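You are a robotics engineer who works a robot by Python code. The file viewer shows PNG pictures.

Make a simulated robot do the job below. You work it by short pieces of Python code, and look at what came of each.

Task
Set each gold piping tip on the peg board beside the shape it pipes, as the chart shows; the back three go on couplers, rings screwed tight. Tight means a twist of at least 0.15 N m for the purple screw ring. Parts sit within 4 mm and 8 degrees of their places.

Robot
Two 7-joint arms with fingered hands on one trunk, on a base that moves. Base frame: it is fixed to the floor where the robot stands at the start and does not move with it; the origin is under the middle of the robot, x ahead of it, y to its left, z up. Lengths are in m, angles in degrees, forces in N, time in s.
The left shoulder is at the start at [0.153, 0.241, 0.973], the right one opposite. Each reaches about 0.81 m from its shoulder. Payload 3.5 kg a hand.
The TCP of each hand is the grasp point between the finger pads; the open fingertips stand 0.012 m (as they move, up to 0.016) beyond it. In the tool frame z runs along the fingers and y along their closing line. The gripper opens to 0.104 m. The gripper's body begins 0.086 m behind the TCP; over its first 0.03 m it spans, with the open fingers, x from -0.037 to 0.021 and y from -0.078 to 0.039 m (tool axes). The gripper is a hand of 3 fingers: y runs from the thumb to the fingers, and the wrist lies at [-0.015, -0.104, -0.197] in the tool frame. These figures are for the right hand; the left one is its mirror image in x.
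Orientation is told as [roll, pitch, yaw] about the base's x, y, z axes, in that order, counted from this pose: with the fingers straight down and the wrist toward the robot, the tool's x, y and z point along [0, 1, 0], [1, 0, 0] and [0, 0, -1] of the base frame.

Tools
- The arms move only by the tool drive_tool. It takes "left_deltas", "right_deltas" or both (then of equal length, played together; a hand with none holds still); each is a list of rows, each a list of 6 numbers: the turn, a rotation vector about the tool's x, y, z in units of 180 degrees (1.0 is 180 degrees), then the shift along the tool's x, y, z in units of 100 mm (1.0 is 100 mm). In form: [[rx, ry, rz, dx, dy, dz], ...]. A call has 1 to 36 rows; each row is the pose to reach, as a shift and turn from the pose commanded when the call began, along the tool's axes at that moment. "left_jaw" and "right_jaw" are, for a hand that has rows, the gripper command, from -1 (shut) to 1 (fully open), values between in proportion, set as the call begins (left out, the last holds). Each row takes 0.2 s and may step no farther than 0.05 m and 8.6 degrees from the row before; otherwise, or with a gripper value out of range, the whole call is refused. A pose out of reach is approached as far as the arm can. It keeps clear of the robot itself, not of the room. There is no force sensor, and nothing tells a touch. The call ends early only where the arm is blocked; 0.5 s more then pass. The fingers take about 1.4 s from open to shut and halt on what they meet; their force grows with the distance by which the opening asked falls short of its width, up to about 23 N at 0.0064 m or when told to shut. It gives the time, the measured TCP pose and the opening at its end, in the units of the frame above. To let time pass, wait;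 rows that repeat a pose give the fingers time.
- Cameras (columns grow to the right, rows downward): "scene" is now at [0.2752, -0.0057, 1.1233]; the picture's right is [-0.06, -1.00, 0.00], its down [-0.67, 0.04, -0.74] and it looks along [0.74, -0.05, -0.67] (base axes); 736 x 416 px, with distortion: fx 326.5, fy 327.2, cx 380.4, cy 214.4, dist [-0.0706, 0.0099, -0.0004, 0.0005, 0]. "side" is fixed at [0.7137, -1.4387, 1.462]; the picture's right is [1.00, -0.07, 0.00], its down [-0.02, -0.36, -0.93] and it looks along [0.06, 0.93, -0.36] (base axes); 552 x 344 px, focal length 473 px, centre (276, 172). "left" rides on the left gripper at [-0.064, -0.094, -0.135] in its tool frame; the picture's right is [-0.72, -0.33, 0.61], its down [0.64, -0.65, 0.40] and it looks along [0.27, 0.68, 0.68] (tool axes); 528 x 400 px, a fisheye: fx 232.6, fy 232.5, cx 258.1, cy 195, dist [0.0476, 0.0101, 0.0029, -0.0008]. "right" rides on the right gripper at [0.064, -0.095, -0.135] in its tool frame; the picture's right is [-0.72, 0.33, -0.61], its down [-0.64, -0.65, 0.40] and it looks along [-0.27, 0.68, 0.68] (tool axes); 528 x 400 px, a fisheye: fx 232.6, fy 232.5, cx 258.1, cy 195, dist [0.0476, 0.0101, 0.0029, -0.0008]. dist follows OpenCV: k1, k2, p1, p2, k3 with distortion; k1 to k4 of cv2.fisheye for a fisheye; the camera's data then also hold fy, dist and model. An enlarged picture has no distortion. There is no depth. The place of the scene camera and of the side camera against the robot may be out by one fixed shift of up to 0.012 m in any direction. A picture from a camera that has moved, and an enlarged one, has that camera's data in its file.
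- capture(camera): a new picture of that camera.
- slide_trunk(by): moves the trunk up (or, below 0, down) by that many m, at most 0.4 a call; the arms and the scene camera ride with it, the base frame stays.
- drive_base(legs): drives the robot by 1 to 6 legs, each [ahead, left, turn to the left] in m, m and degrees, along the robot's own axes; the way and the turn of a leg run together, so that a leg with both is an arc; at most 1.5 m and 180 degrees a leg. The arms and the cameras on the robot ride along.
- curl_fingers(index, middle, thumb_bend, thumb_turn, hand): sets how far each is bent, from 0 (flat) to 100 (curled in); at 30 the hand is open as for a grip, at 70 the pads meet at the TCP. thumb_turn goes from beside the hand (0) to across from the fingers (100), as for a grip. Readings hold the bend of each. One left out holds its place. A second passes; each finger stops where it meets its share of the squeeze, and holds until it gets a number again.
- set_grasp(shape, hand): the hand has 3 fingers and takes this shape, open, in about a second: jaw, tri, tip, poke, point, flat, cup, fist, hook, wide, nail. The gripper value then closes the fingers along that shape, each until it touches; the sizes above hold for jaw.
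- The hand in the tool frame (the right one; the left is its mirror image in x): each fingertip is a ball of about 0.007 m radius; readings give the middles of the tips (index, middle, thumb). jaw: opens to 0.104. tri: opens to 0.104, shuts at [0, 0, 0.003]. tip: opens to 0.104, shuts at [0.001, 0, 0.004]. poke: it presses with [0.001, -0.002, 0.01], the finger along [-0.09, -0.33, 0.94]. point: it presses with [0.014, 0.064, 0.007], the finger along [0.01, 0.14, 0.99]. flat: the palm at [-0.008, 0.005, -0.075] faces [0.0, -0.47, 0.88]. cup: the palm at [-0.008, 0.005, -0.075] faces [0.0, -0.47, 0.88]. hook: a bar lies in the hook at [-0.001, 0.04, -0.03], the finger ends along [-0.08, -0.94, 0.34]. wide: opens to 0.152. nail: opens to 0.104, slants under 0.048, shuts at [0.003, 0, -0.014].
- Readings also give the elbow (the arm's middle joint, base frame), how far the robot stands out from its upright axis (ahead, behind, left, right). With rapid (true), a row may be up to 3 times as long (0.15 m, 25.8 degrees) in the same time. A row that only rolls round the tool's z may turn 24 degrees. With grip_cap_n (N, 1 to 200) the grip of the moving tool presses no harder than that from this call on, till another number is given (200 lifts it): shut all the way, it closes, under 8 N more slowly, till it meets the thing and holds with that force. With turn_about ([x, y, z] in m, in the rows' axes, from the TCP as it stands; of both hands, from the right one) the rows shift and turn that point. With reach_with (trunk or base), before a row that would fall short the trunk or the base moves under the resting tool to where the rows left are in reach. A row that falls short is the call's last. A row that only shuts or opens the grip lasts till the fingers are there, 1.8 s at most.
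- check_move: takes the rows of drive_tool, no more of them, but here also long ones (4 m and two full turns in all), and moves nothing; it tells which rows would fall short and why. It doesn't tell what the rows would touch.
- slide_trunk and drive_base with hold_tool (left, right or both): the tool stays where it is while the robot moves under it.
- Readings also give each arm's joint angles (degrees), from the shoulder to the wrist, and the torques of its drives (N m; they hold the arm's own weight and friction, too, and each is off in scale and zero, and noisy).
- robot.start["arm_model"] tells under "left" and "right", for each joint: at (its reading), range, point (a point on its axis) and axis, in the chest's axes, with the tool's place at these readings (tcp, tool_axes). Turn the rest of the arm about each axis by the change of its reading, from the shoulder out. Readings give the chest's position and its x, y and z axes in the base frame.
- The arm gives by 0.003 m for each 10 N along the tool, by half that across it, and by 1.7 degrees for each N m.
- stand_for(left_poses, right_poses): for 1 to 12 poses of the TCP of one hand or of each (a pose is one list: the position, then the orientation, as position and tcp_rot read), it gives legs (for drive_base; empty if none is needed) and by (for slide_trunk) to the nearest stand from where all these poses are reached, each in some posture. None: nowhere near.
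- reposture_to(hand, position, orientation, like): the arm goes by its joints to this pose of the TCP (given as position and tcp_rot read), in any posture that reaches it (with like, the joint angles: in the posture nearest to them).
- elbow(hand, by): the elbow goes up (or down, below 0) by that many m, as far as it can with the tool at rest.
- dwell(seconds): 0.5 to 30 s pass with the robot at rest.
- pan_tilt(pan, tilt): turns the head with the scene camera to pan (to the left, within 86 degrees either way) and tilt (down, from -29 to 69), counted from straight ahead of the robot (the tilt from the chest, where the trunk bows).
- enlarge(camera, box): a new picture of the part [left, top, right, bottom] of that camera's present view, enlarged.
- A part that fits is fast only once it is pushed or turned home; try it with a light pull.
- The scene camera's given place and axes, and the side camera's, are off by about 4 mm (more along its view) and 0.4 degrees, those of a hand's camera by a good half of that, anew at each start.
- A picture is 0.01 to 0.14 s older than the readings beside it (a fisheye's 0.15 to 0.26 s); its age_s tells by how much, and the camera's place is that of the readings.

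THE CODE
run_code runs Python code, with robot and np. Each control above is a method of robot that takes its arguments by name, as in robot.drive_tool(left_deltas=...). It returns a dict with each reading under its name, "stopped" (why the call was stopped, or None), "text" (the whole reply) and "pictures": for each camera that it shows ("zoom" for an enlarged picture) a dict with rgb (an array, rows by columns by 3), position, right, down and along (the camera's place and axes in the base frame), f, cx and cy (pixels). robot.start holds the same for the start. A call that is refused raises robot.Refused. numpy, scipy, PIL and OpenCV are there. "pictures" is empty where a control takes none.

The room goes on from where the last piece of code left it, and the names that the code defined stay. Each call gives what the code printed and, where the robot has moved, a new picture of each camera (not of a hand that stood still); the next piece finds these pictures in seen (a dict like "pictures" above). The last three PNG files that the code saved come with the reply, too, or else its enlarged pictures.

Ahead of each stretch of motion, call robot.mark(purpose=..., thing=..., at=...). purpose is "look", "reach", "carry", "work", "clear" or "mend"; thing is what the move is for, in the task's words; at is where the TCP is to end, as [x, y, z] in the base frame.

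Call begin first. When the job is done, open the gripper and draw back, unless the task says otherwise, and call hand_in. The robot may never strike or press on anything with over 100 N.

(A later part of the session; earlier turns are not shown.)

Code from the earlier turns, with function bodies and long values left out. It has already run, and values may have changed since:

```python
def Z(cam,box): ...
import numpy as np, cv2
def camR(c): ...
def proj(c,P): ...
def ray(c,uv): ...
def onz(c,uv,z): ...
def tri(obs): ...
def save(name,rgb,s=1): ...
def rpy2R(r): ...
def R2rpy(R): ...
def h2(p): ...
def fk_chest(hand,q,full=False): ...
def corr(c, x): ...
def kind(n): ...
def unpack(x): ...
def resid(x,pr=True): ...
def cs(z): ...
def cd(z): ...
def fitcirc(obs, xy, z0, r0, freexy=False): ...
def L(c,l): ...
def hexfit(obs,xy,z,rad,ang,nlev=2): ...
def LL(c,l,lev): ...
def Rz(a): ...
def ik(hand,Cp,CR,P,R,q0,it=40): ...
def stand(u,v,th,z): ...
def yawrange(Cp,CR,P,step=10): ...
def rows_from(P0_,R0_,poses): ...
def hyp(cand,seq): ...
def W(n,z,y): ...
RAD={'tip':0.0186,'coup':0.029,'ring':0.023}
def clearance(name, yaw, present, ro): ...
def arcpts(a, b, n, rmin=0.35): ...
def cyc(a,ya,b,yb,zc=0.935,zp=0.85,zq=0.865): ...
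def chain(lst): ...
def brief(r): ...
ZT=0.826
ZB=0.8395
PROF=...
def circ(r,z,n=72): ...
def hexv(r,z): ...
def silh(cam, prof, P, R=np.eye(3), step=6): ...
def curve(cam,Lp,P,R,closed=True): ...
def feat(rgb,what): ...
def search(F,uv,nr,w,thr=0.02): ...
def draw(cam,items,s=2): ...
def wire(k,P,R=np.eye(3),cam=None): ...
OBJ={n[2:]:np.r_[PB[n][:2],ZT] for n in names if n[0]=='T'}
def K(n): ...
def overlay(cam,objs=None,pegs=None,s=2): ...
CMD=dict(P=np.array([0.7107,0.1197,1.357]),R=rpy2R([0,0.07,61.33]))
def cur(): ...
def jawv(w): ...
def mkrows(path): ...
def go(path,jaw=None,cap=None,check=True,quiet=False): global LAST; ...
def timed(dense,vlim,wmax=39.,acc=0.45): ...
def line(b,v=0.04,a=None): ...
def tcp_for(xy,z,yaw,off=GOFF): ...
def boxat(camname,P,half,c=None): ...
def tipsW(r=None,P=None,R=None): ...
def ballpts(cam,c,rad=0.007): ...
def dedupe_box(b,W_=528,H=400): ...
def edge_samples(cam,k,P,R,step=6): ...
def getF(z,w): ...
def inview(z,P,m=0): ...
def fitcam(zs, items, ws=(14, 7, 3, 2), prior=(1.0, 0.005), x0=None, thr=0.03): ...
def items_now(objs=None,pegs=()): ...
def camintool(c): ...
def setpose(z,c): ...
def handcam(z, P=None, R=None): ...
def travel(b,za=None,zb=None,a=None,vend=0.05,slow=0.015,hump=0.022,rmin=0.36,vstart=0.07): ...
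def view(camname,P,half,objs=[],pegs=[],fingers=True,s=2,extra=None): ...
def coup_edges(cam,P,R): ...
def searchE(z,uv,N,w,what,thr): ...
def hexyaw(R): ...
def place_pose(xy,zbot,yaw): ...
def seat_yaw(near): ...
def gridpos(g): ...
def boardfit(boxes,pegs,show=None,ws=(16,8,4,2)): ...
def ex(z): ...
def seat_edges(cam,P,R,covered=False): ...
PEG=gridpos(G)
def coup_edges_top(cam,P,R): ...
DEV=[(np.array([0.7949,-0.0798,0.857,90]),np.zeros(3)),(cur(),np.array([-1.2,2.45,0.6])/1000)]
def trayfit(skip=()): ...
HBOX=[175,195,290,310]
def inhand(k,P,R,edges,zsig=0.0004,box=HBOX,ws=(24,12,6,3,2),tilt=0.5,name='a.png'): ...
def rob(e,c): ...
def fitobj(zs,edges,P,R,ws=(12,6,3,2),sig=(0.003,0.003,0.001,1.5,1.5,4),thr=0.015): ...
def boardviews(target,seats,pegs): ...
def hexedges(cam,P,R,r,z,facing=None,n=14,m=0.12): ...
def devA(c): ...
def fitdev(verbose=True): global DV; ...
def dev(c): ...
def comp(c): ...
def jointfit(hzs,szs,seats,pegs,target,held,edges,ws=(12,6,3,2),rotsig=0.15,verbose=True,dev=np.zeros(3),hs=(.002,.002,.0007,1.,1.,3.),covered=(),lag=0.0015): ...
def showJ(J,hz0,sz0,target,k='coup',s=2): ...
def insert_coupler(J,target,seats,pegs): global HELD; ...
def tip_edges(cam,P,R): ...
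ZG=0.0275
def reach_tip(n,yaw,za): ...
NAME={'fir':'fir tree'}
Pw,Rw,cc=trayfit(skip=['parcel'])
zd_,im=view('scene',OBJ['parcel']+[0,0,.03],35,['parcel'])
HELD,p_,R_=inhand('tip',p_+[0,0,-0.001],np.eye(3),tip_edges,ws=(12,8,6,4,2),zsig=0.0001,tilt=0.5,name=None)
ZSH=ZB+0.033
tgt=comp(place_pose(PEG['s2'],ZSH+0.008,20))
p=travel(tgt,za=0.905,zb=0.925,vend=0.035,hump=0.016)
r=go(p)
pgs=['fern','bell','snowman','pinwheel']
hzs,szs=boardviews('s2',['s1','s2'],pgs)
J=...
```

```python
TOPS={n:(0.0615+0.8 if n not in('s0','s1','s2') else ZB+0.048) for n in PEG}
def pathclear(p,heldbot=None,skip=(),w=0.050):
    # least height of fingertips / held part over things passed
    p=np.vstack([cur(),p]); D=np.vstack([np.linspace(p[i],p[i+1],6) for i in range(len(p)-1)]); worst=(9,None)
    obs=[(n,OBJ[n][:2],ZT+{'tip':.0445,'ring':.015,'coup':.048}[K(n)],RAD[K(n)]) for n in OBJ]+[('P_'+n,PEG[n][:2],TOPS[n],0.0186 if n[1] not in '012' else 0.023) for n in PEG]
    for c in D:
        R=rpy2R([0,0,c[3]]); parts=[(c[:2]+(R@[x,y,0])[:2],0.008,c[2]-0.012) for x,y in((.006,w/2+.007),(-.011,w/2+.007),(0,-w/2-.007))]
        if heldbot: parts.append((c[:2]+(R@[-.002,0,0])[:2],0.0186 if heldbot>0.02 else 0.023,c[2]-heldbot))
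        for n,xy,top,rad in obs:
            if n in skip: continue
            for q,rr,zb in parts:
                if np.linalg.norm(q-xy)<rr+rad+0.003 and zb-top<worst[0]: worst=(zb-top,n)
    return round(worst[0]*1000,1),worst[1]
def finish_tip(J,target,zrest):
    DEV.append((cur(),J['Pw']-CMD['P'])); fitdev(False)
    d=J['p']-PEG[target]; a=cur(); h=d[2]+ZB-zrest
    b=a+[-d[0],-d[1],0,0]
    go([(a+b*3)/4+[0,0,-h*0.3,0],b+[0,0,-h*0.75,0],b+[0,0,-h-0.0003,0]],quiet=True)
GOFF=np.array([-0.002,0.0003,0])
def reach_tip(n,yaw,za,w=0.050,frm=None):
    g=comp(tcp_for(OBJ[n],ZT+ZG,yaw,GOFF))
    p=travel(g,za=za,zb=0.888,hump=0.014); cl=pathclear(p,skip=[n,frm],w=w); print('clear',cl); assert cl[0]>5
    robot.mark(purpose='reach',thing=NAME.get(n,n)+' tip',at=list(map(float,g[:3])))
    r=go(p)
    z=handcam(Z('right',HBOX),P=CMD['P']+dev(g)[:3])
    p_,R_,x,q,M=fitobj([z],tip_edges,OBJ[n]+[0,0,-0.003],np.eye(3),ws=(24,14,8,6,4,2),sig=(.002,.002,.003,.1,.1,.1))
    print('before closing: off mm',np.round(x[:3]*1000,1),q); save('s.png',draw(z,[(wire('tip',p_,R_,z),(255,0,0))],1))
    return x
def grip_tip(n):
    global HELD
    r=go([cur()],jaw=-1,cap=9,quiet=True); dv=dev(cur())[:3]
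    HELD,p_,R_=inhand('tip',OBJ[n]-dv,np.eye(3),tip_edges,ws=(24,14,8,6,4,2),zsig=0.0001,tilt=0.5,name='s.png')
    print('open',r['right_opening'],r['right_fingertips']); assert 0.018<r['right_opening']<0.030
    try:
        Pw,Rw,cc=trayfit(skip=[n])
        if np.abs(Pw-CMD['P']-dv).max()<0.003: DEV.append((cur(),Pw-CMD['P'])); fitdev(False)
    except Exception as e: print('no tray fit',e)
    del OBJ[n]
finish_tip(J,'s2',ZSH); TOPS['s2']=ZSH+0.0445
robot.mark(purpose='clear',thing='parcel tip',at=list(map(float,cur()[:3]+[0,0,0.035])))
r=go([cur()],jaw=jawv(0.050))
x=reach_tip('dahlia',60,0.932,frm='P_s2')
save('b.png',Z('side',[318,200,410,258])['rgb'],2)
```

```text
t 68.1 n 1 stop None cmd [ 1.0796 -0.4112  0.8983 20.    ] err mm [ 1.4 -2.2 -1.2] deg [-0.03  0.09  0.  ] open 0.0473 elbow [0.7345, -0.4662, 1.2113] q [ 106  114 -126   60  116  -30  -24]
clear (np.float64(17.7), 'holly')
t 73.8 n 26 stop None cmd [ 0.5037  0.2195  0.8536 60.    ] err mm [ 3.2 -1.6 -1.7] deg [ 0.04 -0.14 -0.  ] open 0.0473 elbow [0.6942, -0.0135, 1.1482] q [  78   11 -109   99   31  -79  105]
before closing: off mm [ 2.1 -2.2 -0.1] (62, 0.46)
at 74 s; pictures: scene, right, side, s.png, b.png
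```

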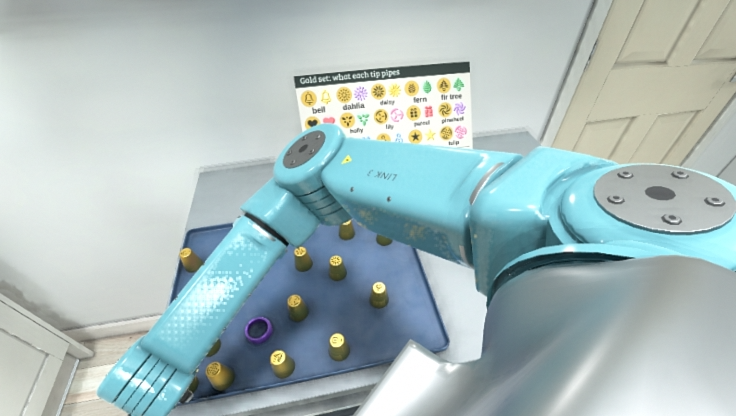

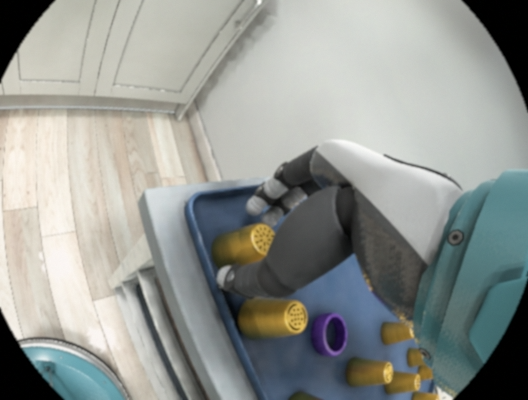

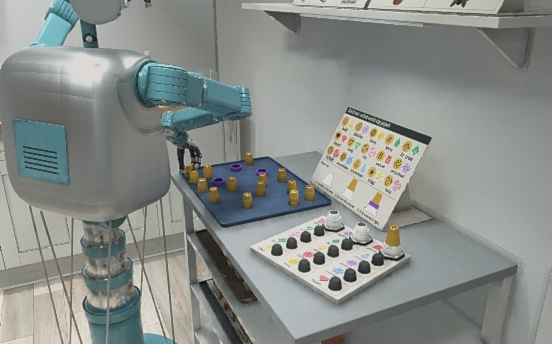

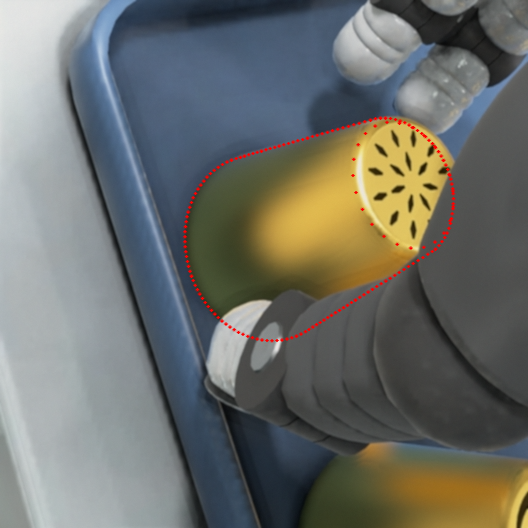

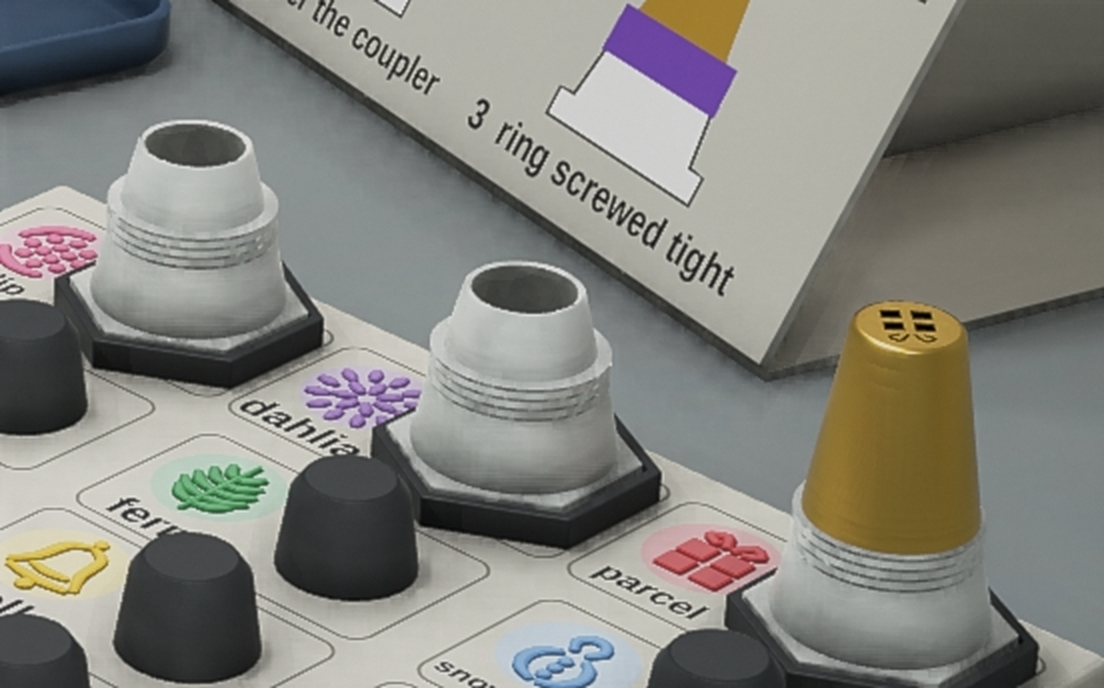

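```python
grip_tip('dahlia')
def carry_tip(n,target,yaw,za,zb,zstop,seats,pgs,covered=()):
    tgt=comp(place_pose(PEG[target],zstop,yaw))
    p=travel(tgt,za=za,zb=zb,vend=0.035,hump=0.016); cl=pathclear(p,heldbot=HELD[0][2],skip=['P_'+target],w=0.026); print('clear',cl); assert cl[0]>5
    robot.mark(purpose='carry',thing=NAME.get(n,n)+' tip onto its '+('coupler' if target in('s0','s1','s2') else 'peg'),at=list(map(float,tgt[:3]-[0,0,.008])))
    r=go(p)
    hzs,szs=boardviews(target,seats,pgs)
    J=jointfit(hzs,szs,seats,pgs,target,HELD,tip_edges,ws=(24,14,10,6,3,2),dev=dev(cur())[:3]+[0,0,.004],covered=covered,hs=(.002,.002,.0005,1.5,1.5,.1),lag=0.004); showJ(J,hzs[0],szs[0],target,'tip',1); print('dev model',dev(cur())*1000)
    return J
J=carry_tip('dahlia','s1',15,0.905,0.925,ZSH+0.008,['s0','s1'],['holly','fern','lily','bell','snowman'],['s0'])
```

```text
shift mm [ 3.72 -1.09  0.  ] deg [0.09 0.02 0.41] (65, 0.25) in tool mm [-5.75  1.26 27.49]
open 0.0214 [[0.0056, 0.017, 0.0045], [-0.0105, 0.0195, 0.0034], [0.0005, -0.0183, 0.0027]]
hand true-cmd mm [ 0.99 -1.55 -1.3 ] deg [-0.11 -0.34 -0.08] 530 0.58 2
clear (np.float64(22.3), 'holly')
t 80.8 n 24 stop None cmd [ 1.0174 -0.3302  0.9072 15.    ] err mm [ 2.7 -1.4  0.9] deg [ 0.08 -0.29 -0.  ] open 0.0215 elbow [0.7173, -0.4822, 1.2631] q [  82  117 -113   94   62  -22   47]
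hand true-cmd mm [-0.62  1.31  0.1 ] deg [-0.02 -0.04 -0.07] lag -2.72 n 660 med 0.14
held - target mm [ 0.19 -0.66 40.37] yaw -22.04 tilt [0.21 0.41]
dev model [-1.3038  1.7403  0.7994  0.    ]
at 81 s; pictures: scene, right, side, s.png, a.png, b.png
```

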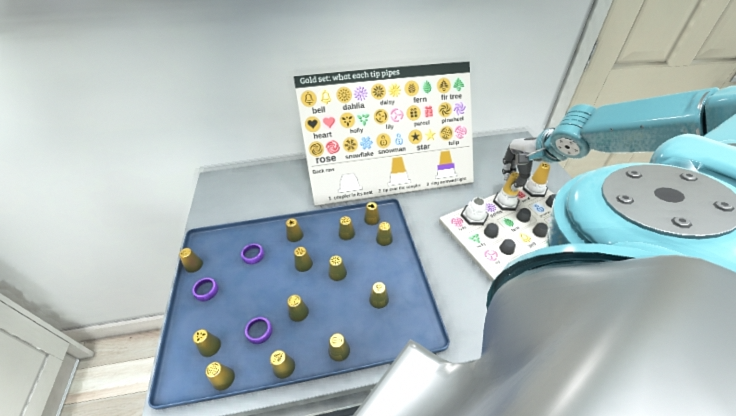

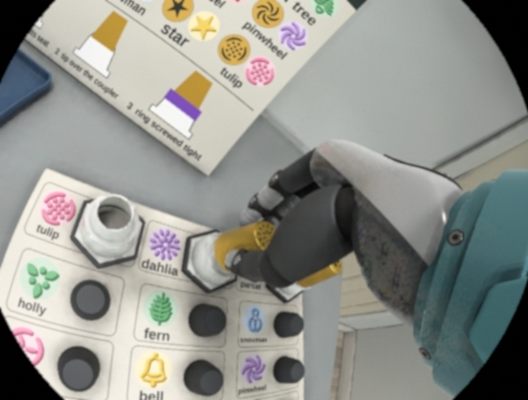

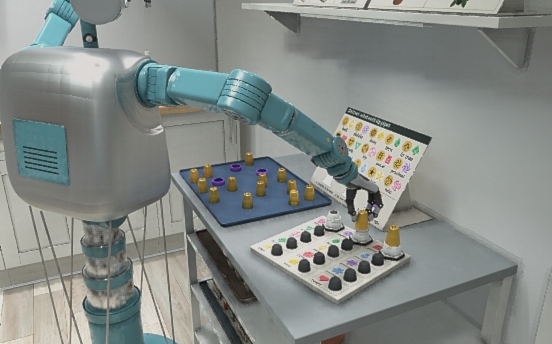

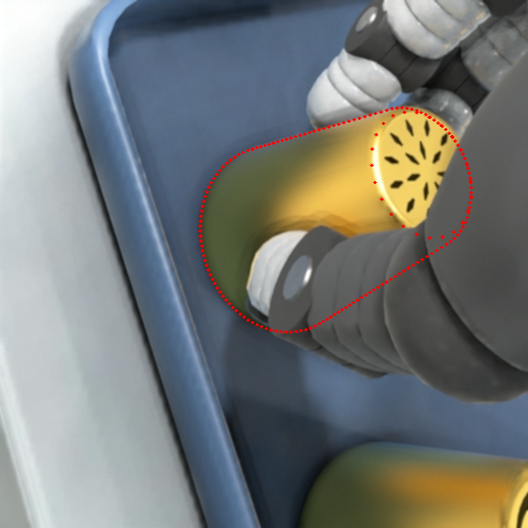

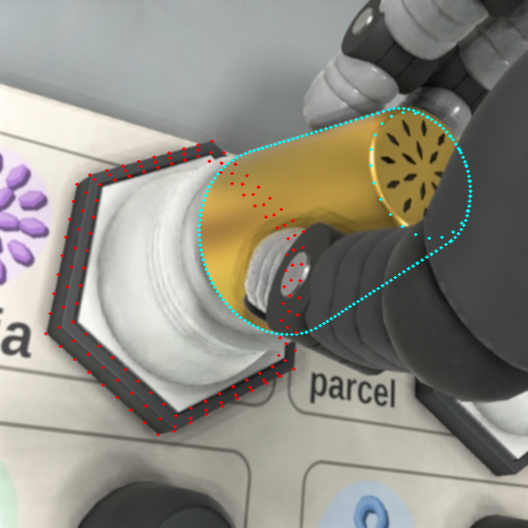

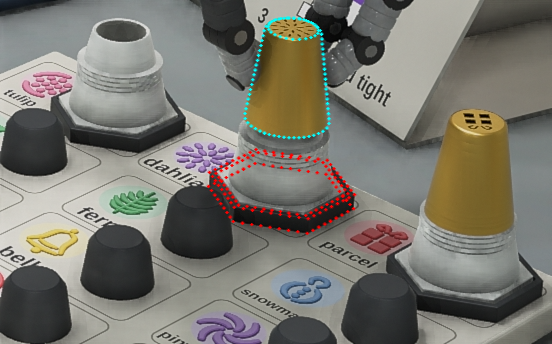

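```python
finish_tip(J,'s1',ZSH); TOPS['s1']=ZSH+0.0445
robot.mark(purpose='clear',thing='dahlia tip',at=list(map(float,cur()[:3]+[0,0,0.035])))
r=go([cur()],jaw=jawv(0.050))
DEV.append((np.array([0.5037,0.2195,0.8536,60]),np.array([-0.6,-2.2,-1.0])/1000)); fitdev()
x=reach_tip('tulip',118,0.932,frm='P_s1')
```

```text
t 83.3 n 1 stop None cmd [ 1.0173 -0.3296  0.8995 15.    ] err mm [ 1.3 -2.   0.3] deg [-0.05  0.19 -0.  ] open 0.0472 elbow [0.7198, -0.4775, 1.26] q [  82  116 -114   93   62  -22   48]
DV [-0.83 -0.18  0.14 -8.85 -0.59  0.16  0.27 -0.68 -3.19  2.04 -3.74] 
res [[0.8, 0.2, -0.0], [0.2, 0.1, -0.3], [0.0, 1.0, 0.4], [-0.1, 0.2, -1.0], [-0.5, -0.8, 0.1], [-0.3, -0.1, 1.6], [-0.0, -0.6, 0.6], [-0.5, -0.1, 0.2], [0.7, 0.6, -0.6], [0.6, -0.4, -0.6], [-0.9, -0.1, -0.3]]
clear (np.float64(25.1), 'lily')
t 88.1 n 22 stop None cmd [  0.527    0.1603   0.854  118.    ] err mm [ 3.  -2.2 -2.2] deg [ 0.09  0.05 -0.3 ] open 0.0472 elbow [0.7796, -0.0959, 1.1683] q [  81   34 -112  110   40  -36   44]
before closing: off mm [-1.1  0.5  1.1] (89, 0.44)
at 88 s; pictures: scene, right, side, s.png
```

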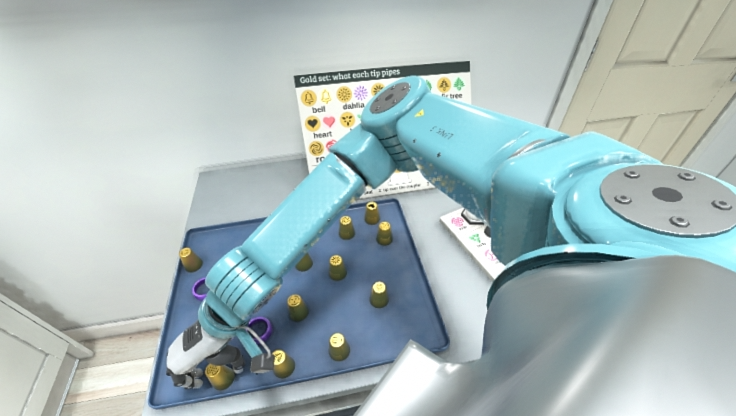

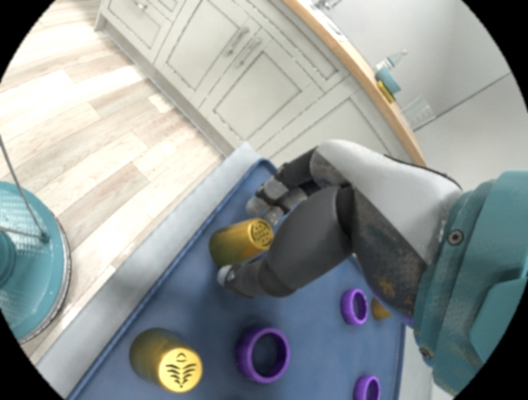

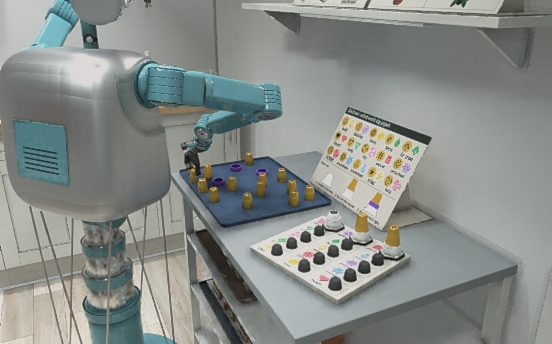

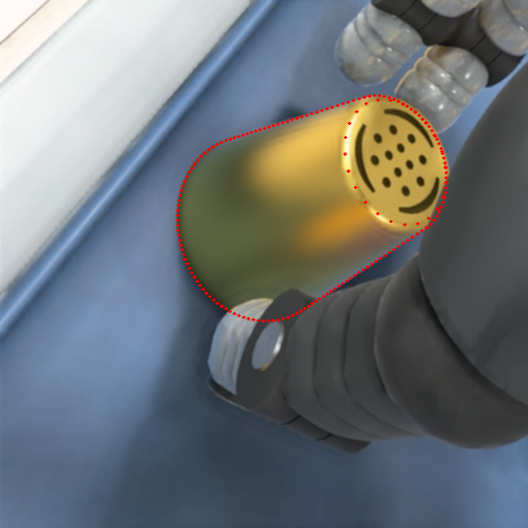

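```python
grip_tip('tulip')
J=carry_tip('tulip','s0',35,0.905,0.925,ZSH+0.008,['s0'],['holly','fern','lily','bell'])
```

```text
shift mm [ 0.34 -1.72  0.  ] deg [-0.05  0.29  0.49] (59, 0.26) in tool mm [-1.51 -1.36 27.49]
open 0.0248 [[0.0063, 0.0187, 0.0039], [-0.011, 0.0172, 0.0041], [-0.0001, -0.0222, 0.0033]]
hand true-cmd mm [ 1.73 -1.86 -0.94] deg [ 0.37  0.06 -0.76] 194 0.35 2
clear (np.float64(25.5), 'lily')
t 94.3 n 21 stop None cmd [ 0.96   -0.2541  0.9075 35.    ] err mm [ 1.6 -1.2 -1.4] deg [-0.02 -0.14  0.3 ] open 0.0225 elbow [0.7115, -0.4902, 1.2525] q [  87  119 -115  106   62  -23   32]
hand true-cmd mm [-1.22  0.71 -0.66] deg [-0.04 -0.03  0.07] lag -1.12 n 555 med 0.22
held - target mm [ 0.87 -0.8  40.07] yaw 0.06 tilt [1.04 1.5 ]
dev model [-1.1862  1.1088  0.4887  0.    ]
at 94 s; pictures: scene, right, side, s.png, a.png, b.png
```

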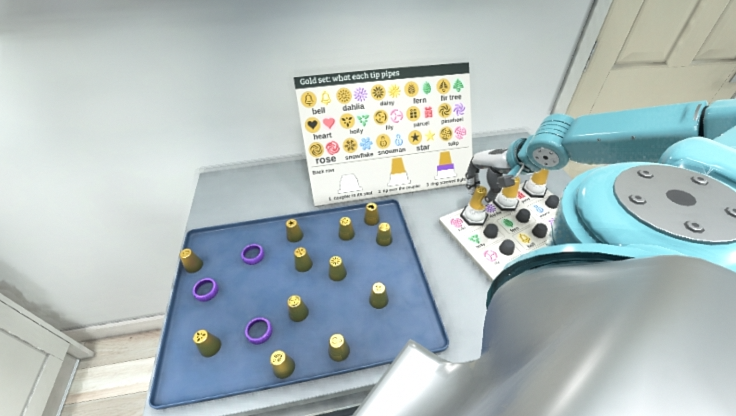

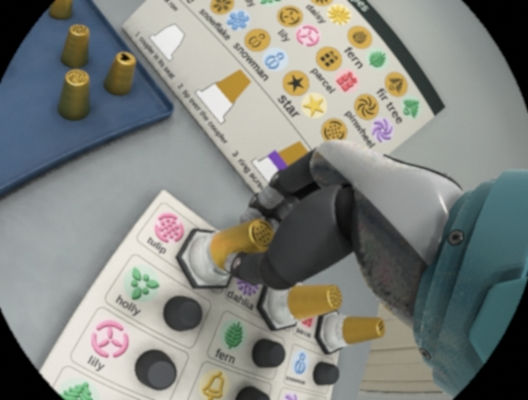

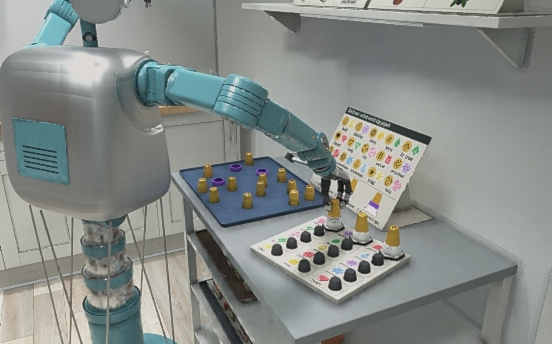

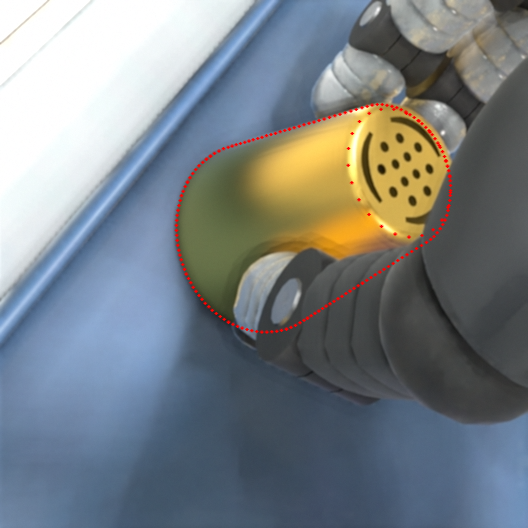

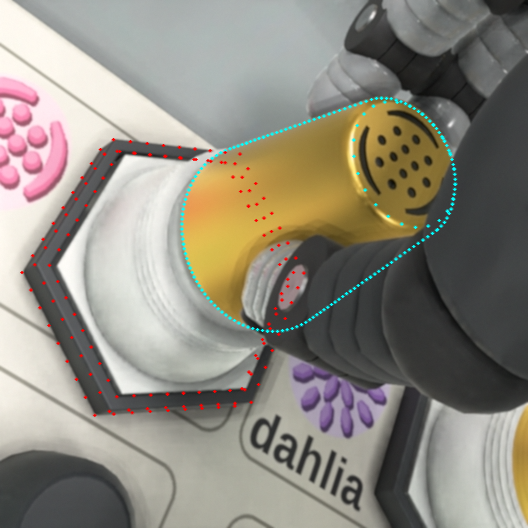

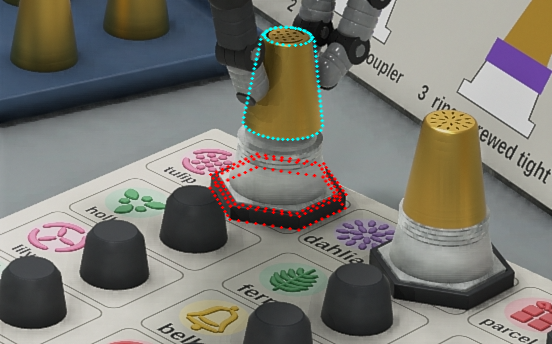

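```python
finish_tip(J,'s0',ZSH); TOPS['s0']=ZSH+0.0445
robot.mark(purpose='clear',thing='tulip tip',at=list(map(float,cur()[:3]+[0,0,0.035])))
WR=0.064
r=go([cur()],jaw=jawv(WR))
def ring_edges(cam,P,R):
    Lp,N=silh(cam,PROF['ring'],P,R,6); E=[(Lp,N,'purple')]
    Lp,N=curve(cam,circ(.0181,.015,72),P,R)
    far=(Lp@R.T)[:,:2]@(P-cam['position'])[:2]>0
    E.append((Lp[far],N[far],'dark')); E.append((Lp[~far],-N[~far],'purple'))
    return E
ZR=0.013
def reach_ring(n,yaw,za,frm=None):
    g=comp(tcp_for(OBJ[n],ZT+ZR+0.005,yaw,GOFF))
    p=travel(g,za=za,zb=0.885,hump=0.014,vend=0.035); cl=pathclear(p,skip=[n,frm],w=WR); print('clear',cl); assert cl[0]>5
    robot.mark(purpose='reach',thing='purple screw ring',at=list(map(float,g[:3]-[0,0,.005])))
    r=go(p)
    z=handcam(Z('right',[185,190,295,300]))
    p_,R_,x,q,M=fitobj([z],ring_edges,OBJ[n]-dev(g)[:3]+[0,0,-0.003],np.eye(3),ws=(24,14,8,6,4,2),sig=(.003,.003,.004,.1,.1,.1))
    print('before closing: off mm',np.round(x[:3]*1000,1),q); save('a.png',draw(z,[(wire('ring',p_,R_,z),(255,255,0)),(circ(.0181,.015,36)+p_,(255,255,0))],2))
    return p_
print([ (y,round(1000*clearance('r1',y,list(OBJ),0.039))) for y in range(45,150,10)])
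p_=reach_ring('r1',90,0.932,frm='P_s0')
Pw,Rw,cc=trayfit(skip=['r1'])
```

```text
t 96.8 n 1 stop None cmd [ 0.9592 -0.2533  0.9001 35.    ] err mm [ 0.3 -2.2 -0.4] deg [-0.02 -0.14  0.3 ] open 0.0653 elbow [0.7139, -0.4896, 1.2519] q [  88  118 -117  106   60  -22   34]
[(45, 6), (55, 5), (65, 7), (75, 12), (85, 19), (95, 14), (105, 11), (115, 6), (125, 1), (135, -1), (145, 2)]
clear (np.float64(16.2), 'lily')
t 101.1 n 19 stop None cmd [ 0.6142  0.1323  0.8446 90.    ] err mm [ 2.9  0.5 -0.5] deg [-0.2 -0.1  0.2] open 0.0654 elbow [0.8048, -0.142, 1.179] q [  82   44 -117  116   22  -46   76]
before closing: off mm [ 1.2 -0.1  1.4] (153, 0.24)
hand true-cmd mm [-0.76 -0.84  1.02] deg [-0.24 -0.07 -0.29] 336 0.59 3
at 101 s; pictures: scene, right, side, a.png
```

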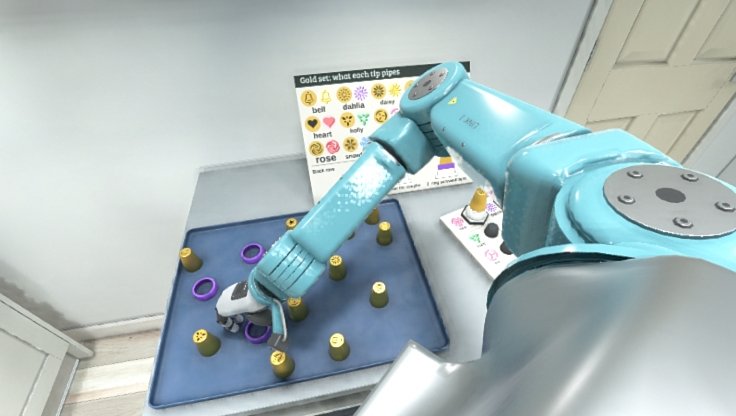

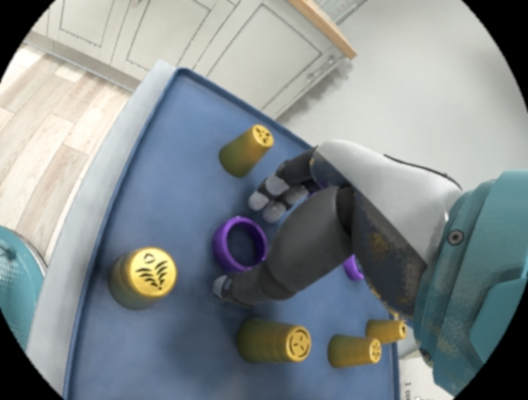

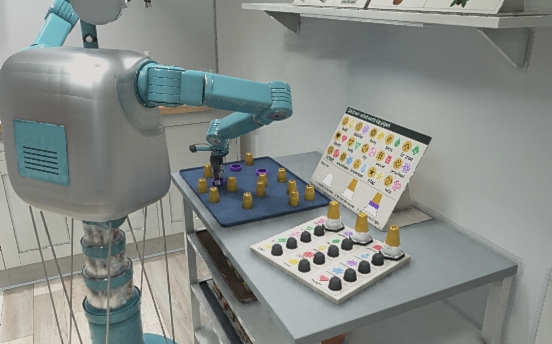

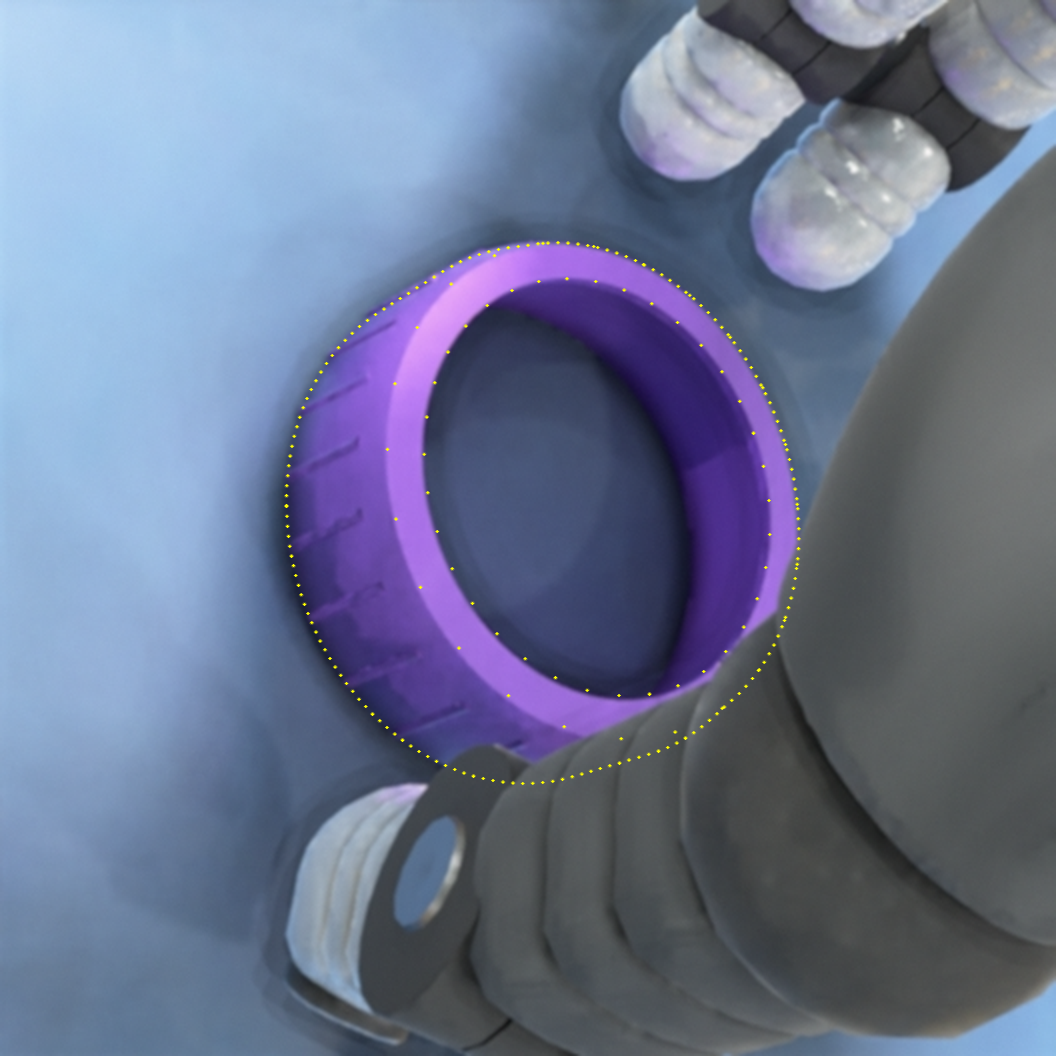

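```python
def grip_ring(n,p_,cap=14):
    global HELD
    a=cur(); g=tcp_for(p_,a[2]-0.005,a[3],GOFF)
    go([(a+g*2)/3,g],quiet=True); r=go([cur()],jaw=-1,cap=cap)
    print(r['right_fingertips'])
    z=handcam(Z('right',[185,190,295,300]))
    p,R_,x,q,M=fitobj([z],ring_edges,np.r_[p_[:2],ZT-dev(g)[2]],np.eye(3),ws=(20,14,8,6,4,2),sig=(.003,.003,.001,1,1,.1))
    HELD=(CMD['R'].T@(p-CMD['P']),CMD['R'].T@R_); print('in tool',np.round(HELD[0]*1000,2),'tilt',np.degrees(x[3:5]),q)
    save('a.png',draw(z,[(wire('ring',p,R_,z),(255,255,0)),(circ(.0181,.015,36)@R_.T+p,(255,255,0))],2))
    assert 0.032<r['right_opening']<0.046
    del OBJ[n]
    return p
pr=grip_ring('r1',p_)
zd_,im=view('side',pr+[0,0,.01],29); save('b.png',im)
```

```text
t 103.8 n 1 stop None cmd [ 0.6154  0.1322  0.8396 90.    ] err mm [ 3.1 -0.2 -0.9] deg [-0.1 -0.1  0.2] open 0.0365 elbow [0.8012, -0.1451, 1.1759] q [  82   45 -117  115   22  -45   76]
[[0.0059, 0.0241, 0.0033], [-0.0106, 0.0229, 0.004], [-0.0003, -0.0279, 0.004]]
in tool [ 0.01 -1.57 13.63] tilt [-0.0303  0.371 ] (135, 0.33)
at 104 s; pictures: scene, right, side, a.png, b.png
```

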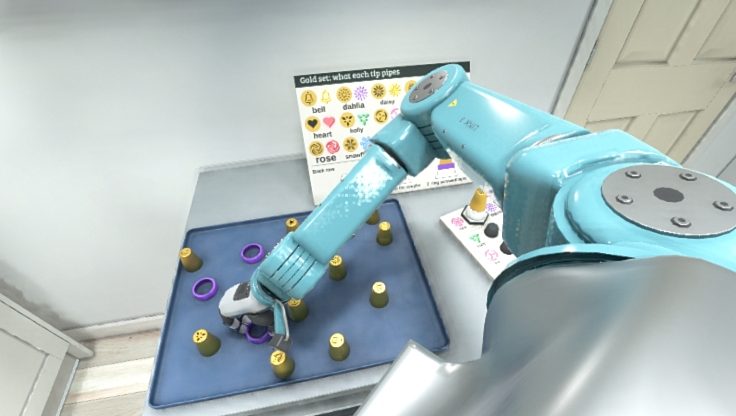

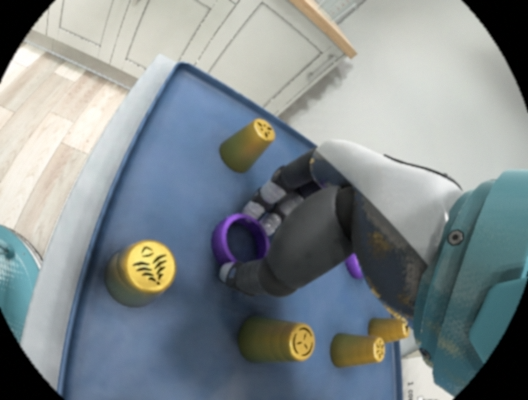

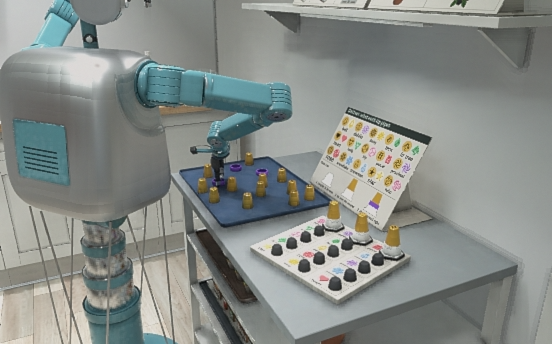

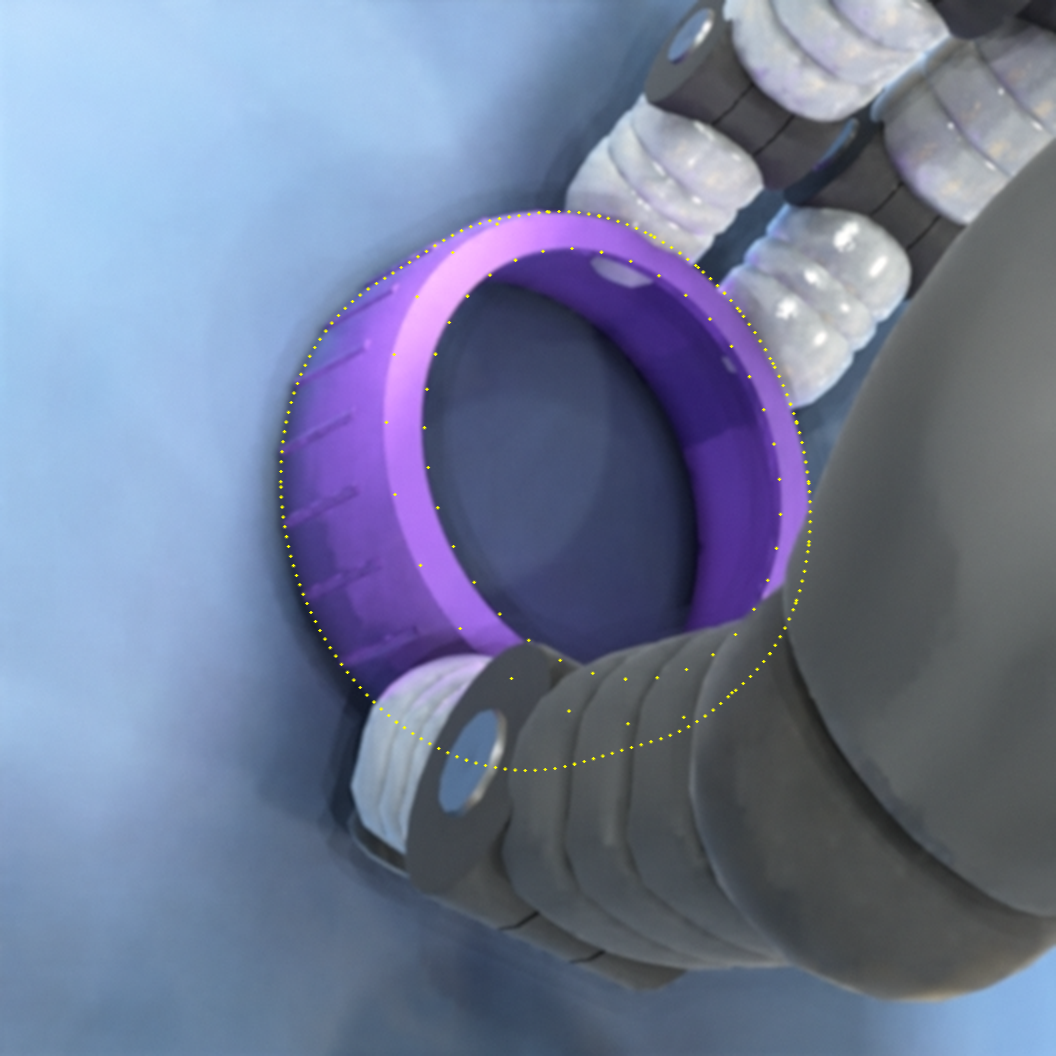

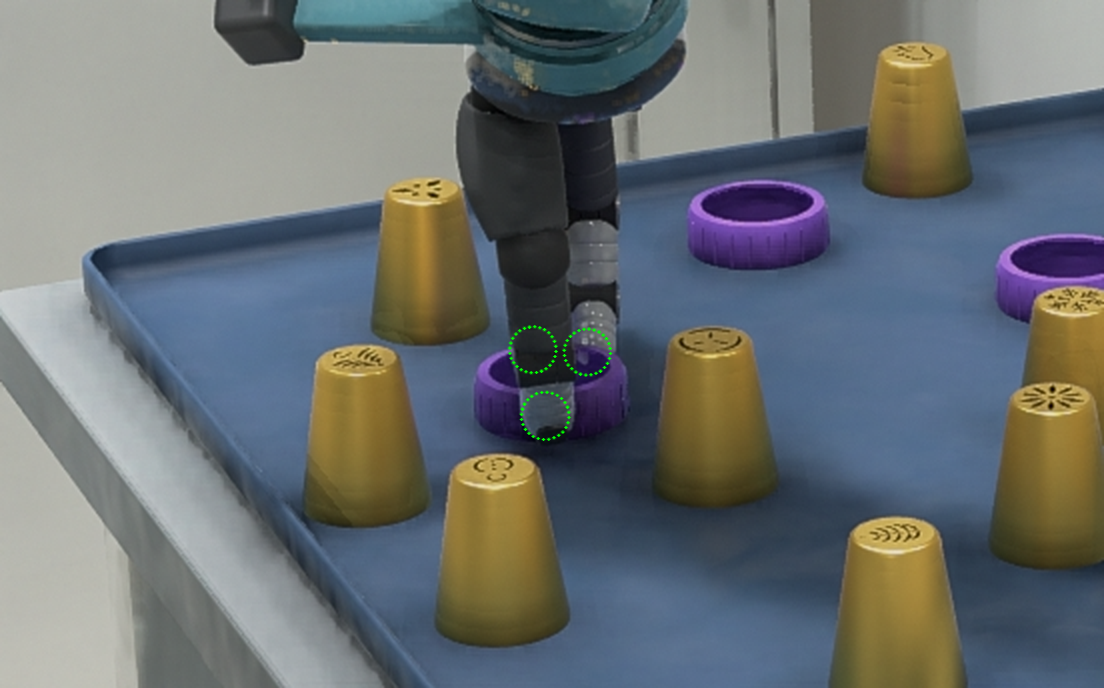

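```python
def dry(seq):
    return robot.check_move(right_deltas=mkrows(seq))['text'].split('\n')[0]
def stroke_test(s,y0,y1,pre):
    xy=PEG[s][:2]
    seq=pre+[[*xy,0.88,y0]]+[[*xy,0.88,y] for y in np.linspace(y0,y1,9)[1:]]+[[*xy,0.88,y] for y in np.linspace(y1,y0,9)[1:]]
    return dry(seq)
for y0,y1 in [(90,-90),(100,-100),(110,-70),(80,-80)]:
    pre=[list(cur()+[0,0,0.1,0]),[*PEG['s0'][:2],0.95,y0]]
    print(y0,y1,stroke_test('s0',y0,y1,pre))
tgt=comp(place_pose(PEG['s0'],ZSH+0.008,90))
p=travel(tgt,za=0.893,zb=0.941,vend=0.035,hump=0.014,slow=0.02); cl=pathclear(p,heldbot=0.014,skip=['P_s0'],w=0.04); print('clear',cl,len(p)); assert cl[0]>5
robot.mark(purpose='carry',thing='purple screw ring onto the tulip tip and coupler',at=list(map(float,tgt[:3]-[0,0,.012])))
r=go(p)
pgs=['holly','fern','lily','bell']
def ring_edges_on(cam,P,R):
    Lp,N=silh(cam,PROF['ring'],P,R,6); E=[(Lp,N,'purple')]
    Lp,N=curve(cam,circ(.0181,.015,72),P,R)
    near=(Lp@R.T)[:,:2]@(P-cam['position'])[:2]<0
    E.append((Lp[near],-N[near],'purple')); return E
hzs,szs=boardviews('s0',['s0'],pgs)
J=jointfit(hzs,szs,['s0'],pgs,'s0',HELD,ring_edges_on,ws=(24,14,10,6,3,2),dev=dev(cur())[:3]+[0,0,.003],hs=(.002,.002,.001,1.5,1.5,.1),lag=0.004); showJ(J,hzs[0],szs[0],'s0','ring'); print('dev model',dev(cur())*1000)
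```

```text
90 -90 every row is in reach
100 -100 every row is in reach
110 -70 every row is in reach
80 -80 every row is in reach
clear (np.float64(21.8), 'lily') 21
t 108.5 n 21 stop None cmd [ 0.9599 -0.2543  0.8938 90.    ] err mm [ 1.6 -1.6 -0.4] deg [-0.1 -0.1  0.2] open 0.0365 elbow [0.738, -0.4619, 1.2026] q [ 111  112 -128   78  129  -54  -82]
hand true-cmd mm [-1.11 -0.19 -0.58] deg [-0.02  0.01 -0.07] lag -0.19 n 398 med 0.22
held - target mm [ 0.18 -1.53 39.99] yaw 22.54 tilt [1.69 0.45]
dev model [-1.3347  0.8639  0.3557  0.    ]
at 109 s; pictures: scene, right, side, a.png, b.png
```

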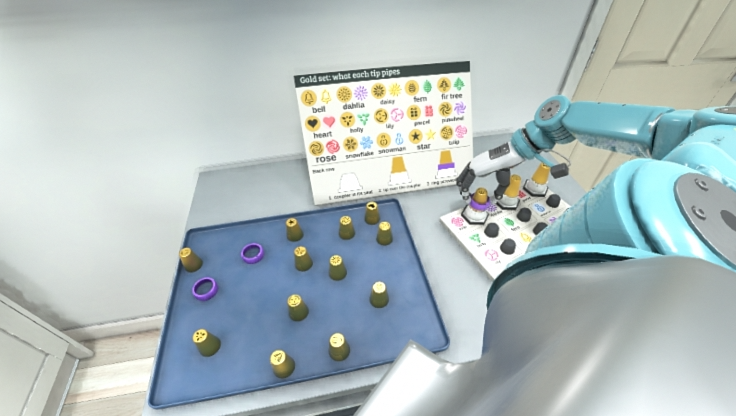

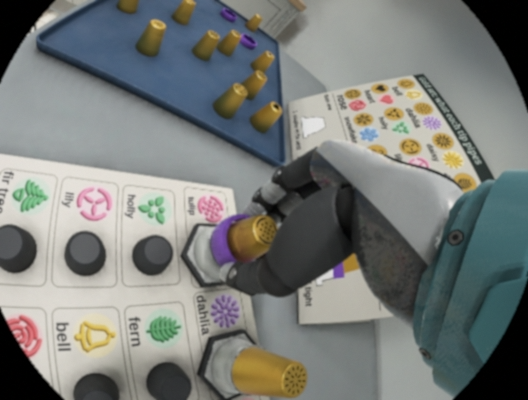

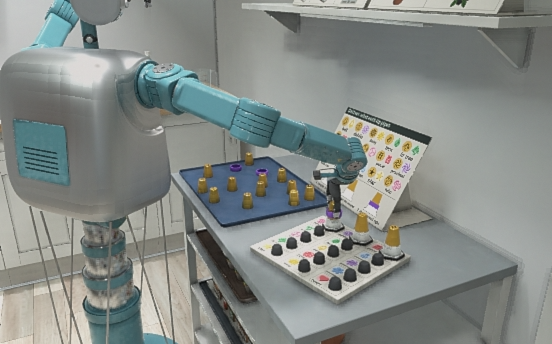

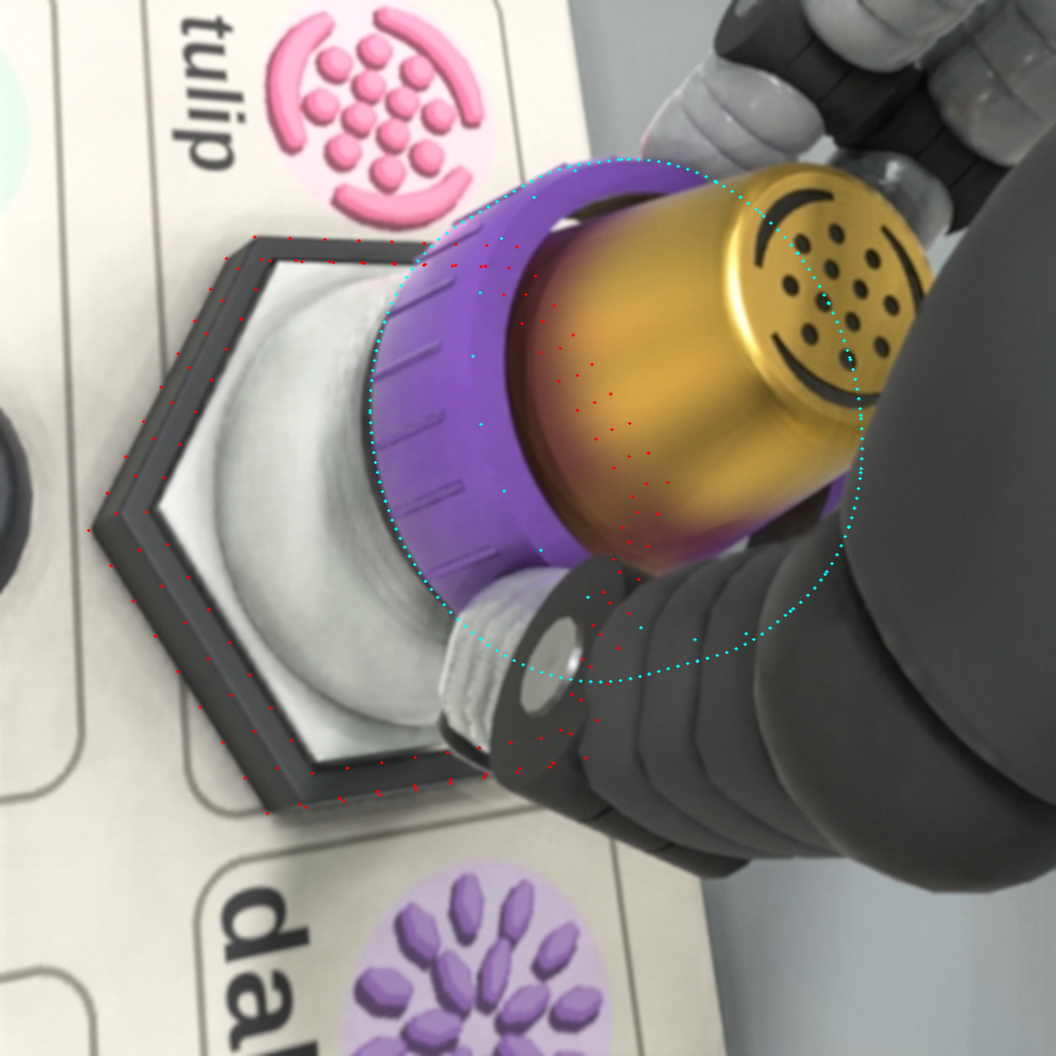

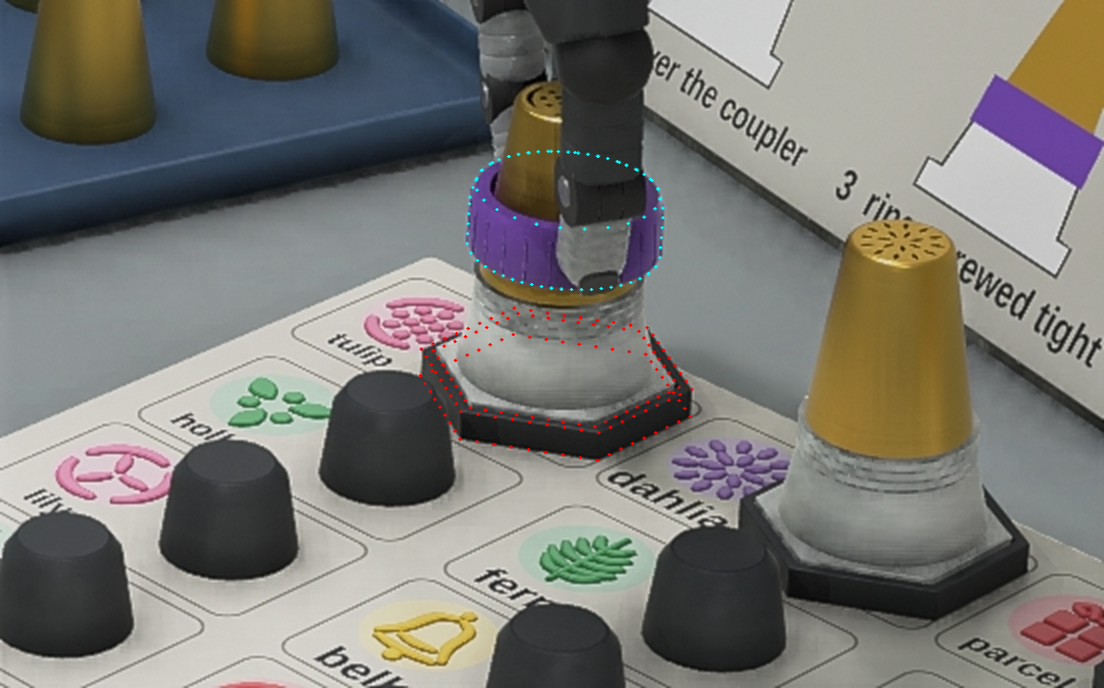

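```python
DEV.append((cur(),J['Pw']-CMD['P'])); fitdev(False)
HELD=(J['Rw'].T@(J['p']-J['Pw']),J['Rw'].T@J['R']); print(HELD[0])
def ringmeas(s,pgs,seats=None,dz=0.0,lag=0.002,show=2):
    global HELD
    seats=[s] if seats is None else seats
    hzs,szs=boardviews(s,seats,pgs)
    J=jointfit(hzs,szs,seats,pgs,s,HELD,ring_edges_on,ws=(24,14,10,6,3,2),dev=dev(cur())[:3]+[0,0,dz],hs=(.002,.002,.002,2,2,.1),lag=lag,covered=seats); showJ(J,hzs[0],szs[0],s,'ring',show)
    h=(J['Rw'].T@(J['p']-J['Pw']),J['Rw'].T@J['R']); print('in tool',np.round(h[0]*1000,2)); J['held']=h; J['hz']=hzs[0]; J['sz']=szs[0]
    return J
d=J['p']-PEG['s0']; a=cur(); b=a+[-d[0],-d[1],0,0]; Z0=a[2]-d[2]
at=lambda h:np.r_[b[:2],Z0+h,b[3]]
r=go([at(0.038),at(0.035),at(0.0325),at(0.031),at(0.030),at(0.030),at(0.030)]); brief(r)
J=ringmeas('s0',pgs)
```

```text
[ 0.     -0.0021  0.0137]
t 110.1 n 7 stop None cmd [ 0.9597 -0.2528  0.8838 90.    ] err mm [ 0.6 -1.7 -0.6] deg [-0.2 -0.1  0.2] open 0.0364 elbow [0.7388, -0.4555, 1.1993] q [ 113  111 -131   77  130  -53  -83]
t 110.1 stopped None pos [0.9603, -0.2545, 0.8832] rot [-0.1, 0.2, 90.2] open 0.0364 elbow [0.7388, -0.4555, 1.1993] 
 q [112.8, 111.4, -130.7, 76.8, 130.5, -52.6, -83.3] tq [0.8, -4.63, 4.2, 0.85, 0.67, -0.14, 0.02] 
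 tips [[0.0075, 0.0248, 0.004], [-0.0112, 0.022, 0.0036], [-0.0005, -0.0295, 0.0026]] chest [0.3067, -0.148, 1.247] base [0.2918, -0.18, 61.4]
hand true-cmd mm [-1.56 -0.06 -0.73] deg [-0.02  0.01 -0.06] lag 0.4 n 390 med 0.15
held - target mm [-0.23  0.63 29.45] yaw 22.63 tilt [0.58 0.12]
in tool [-0.19 -1.56 14.1 ]
at 110 s; pictures: scene, right, side, a.png, b.png
```

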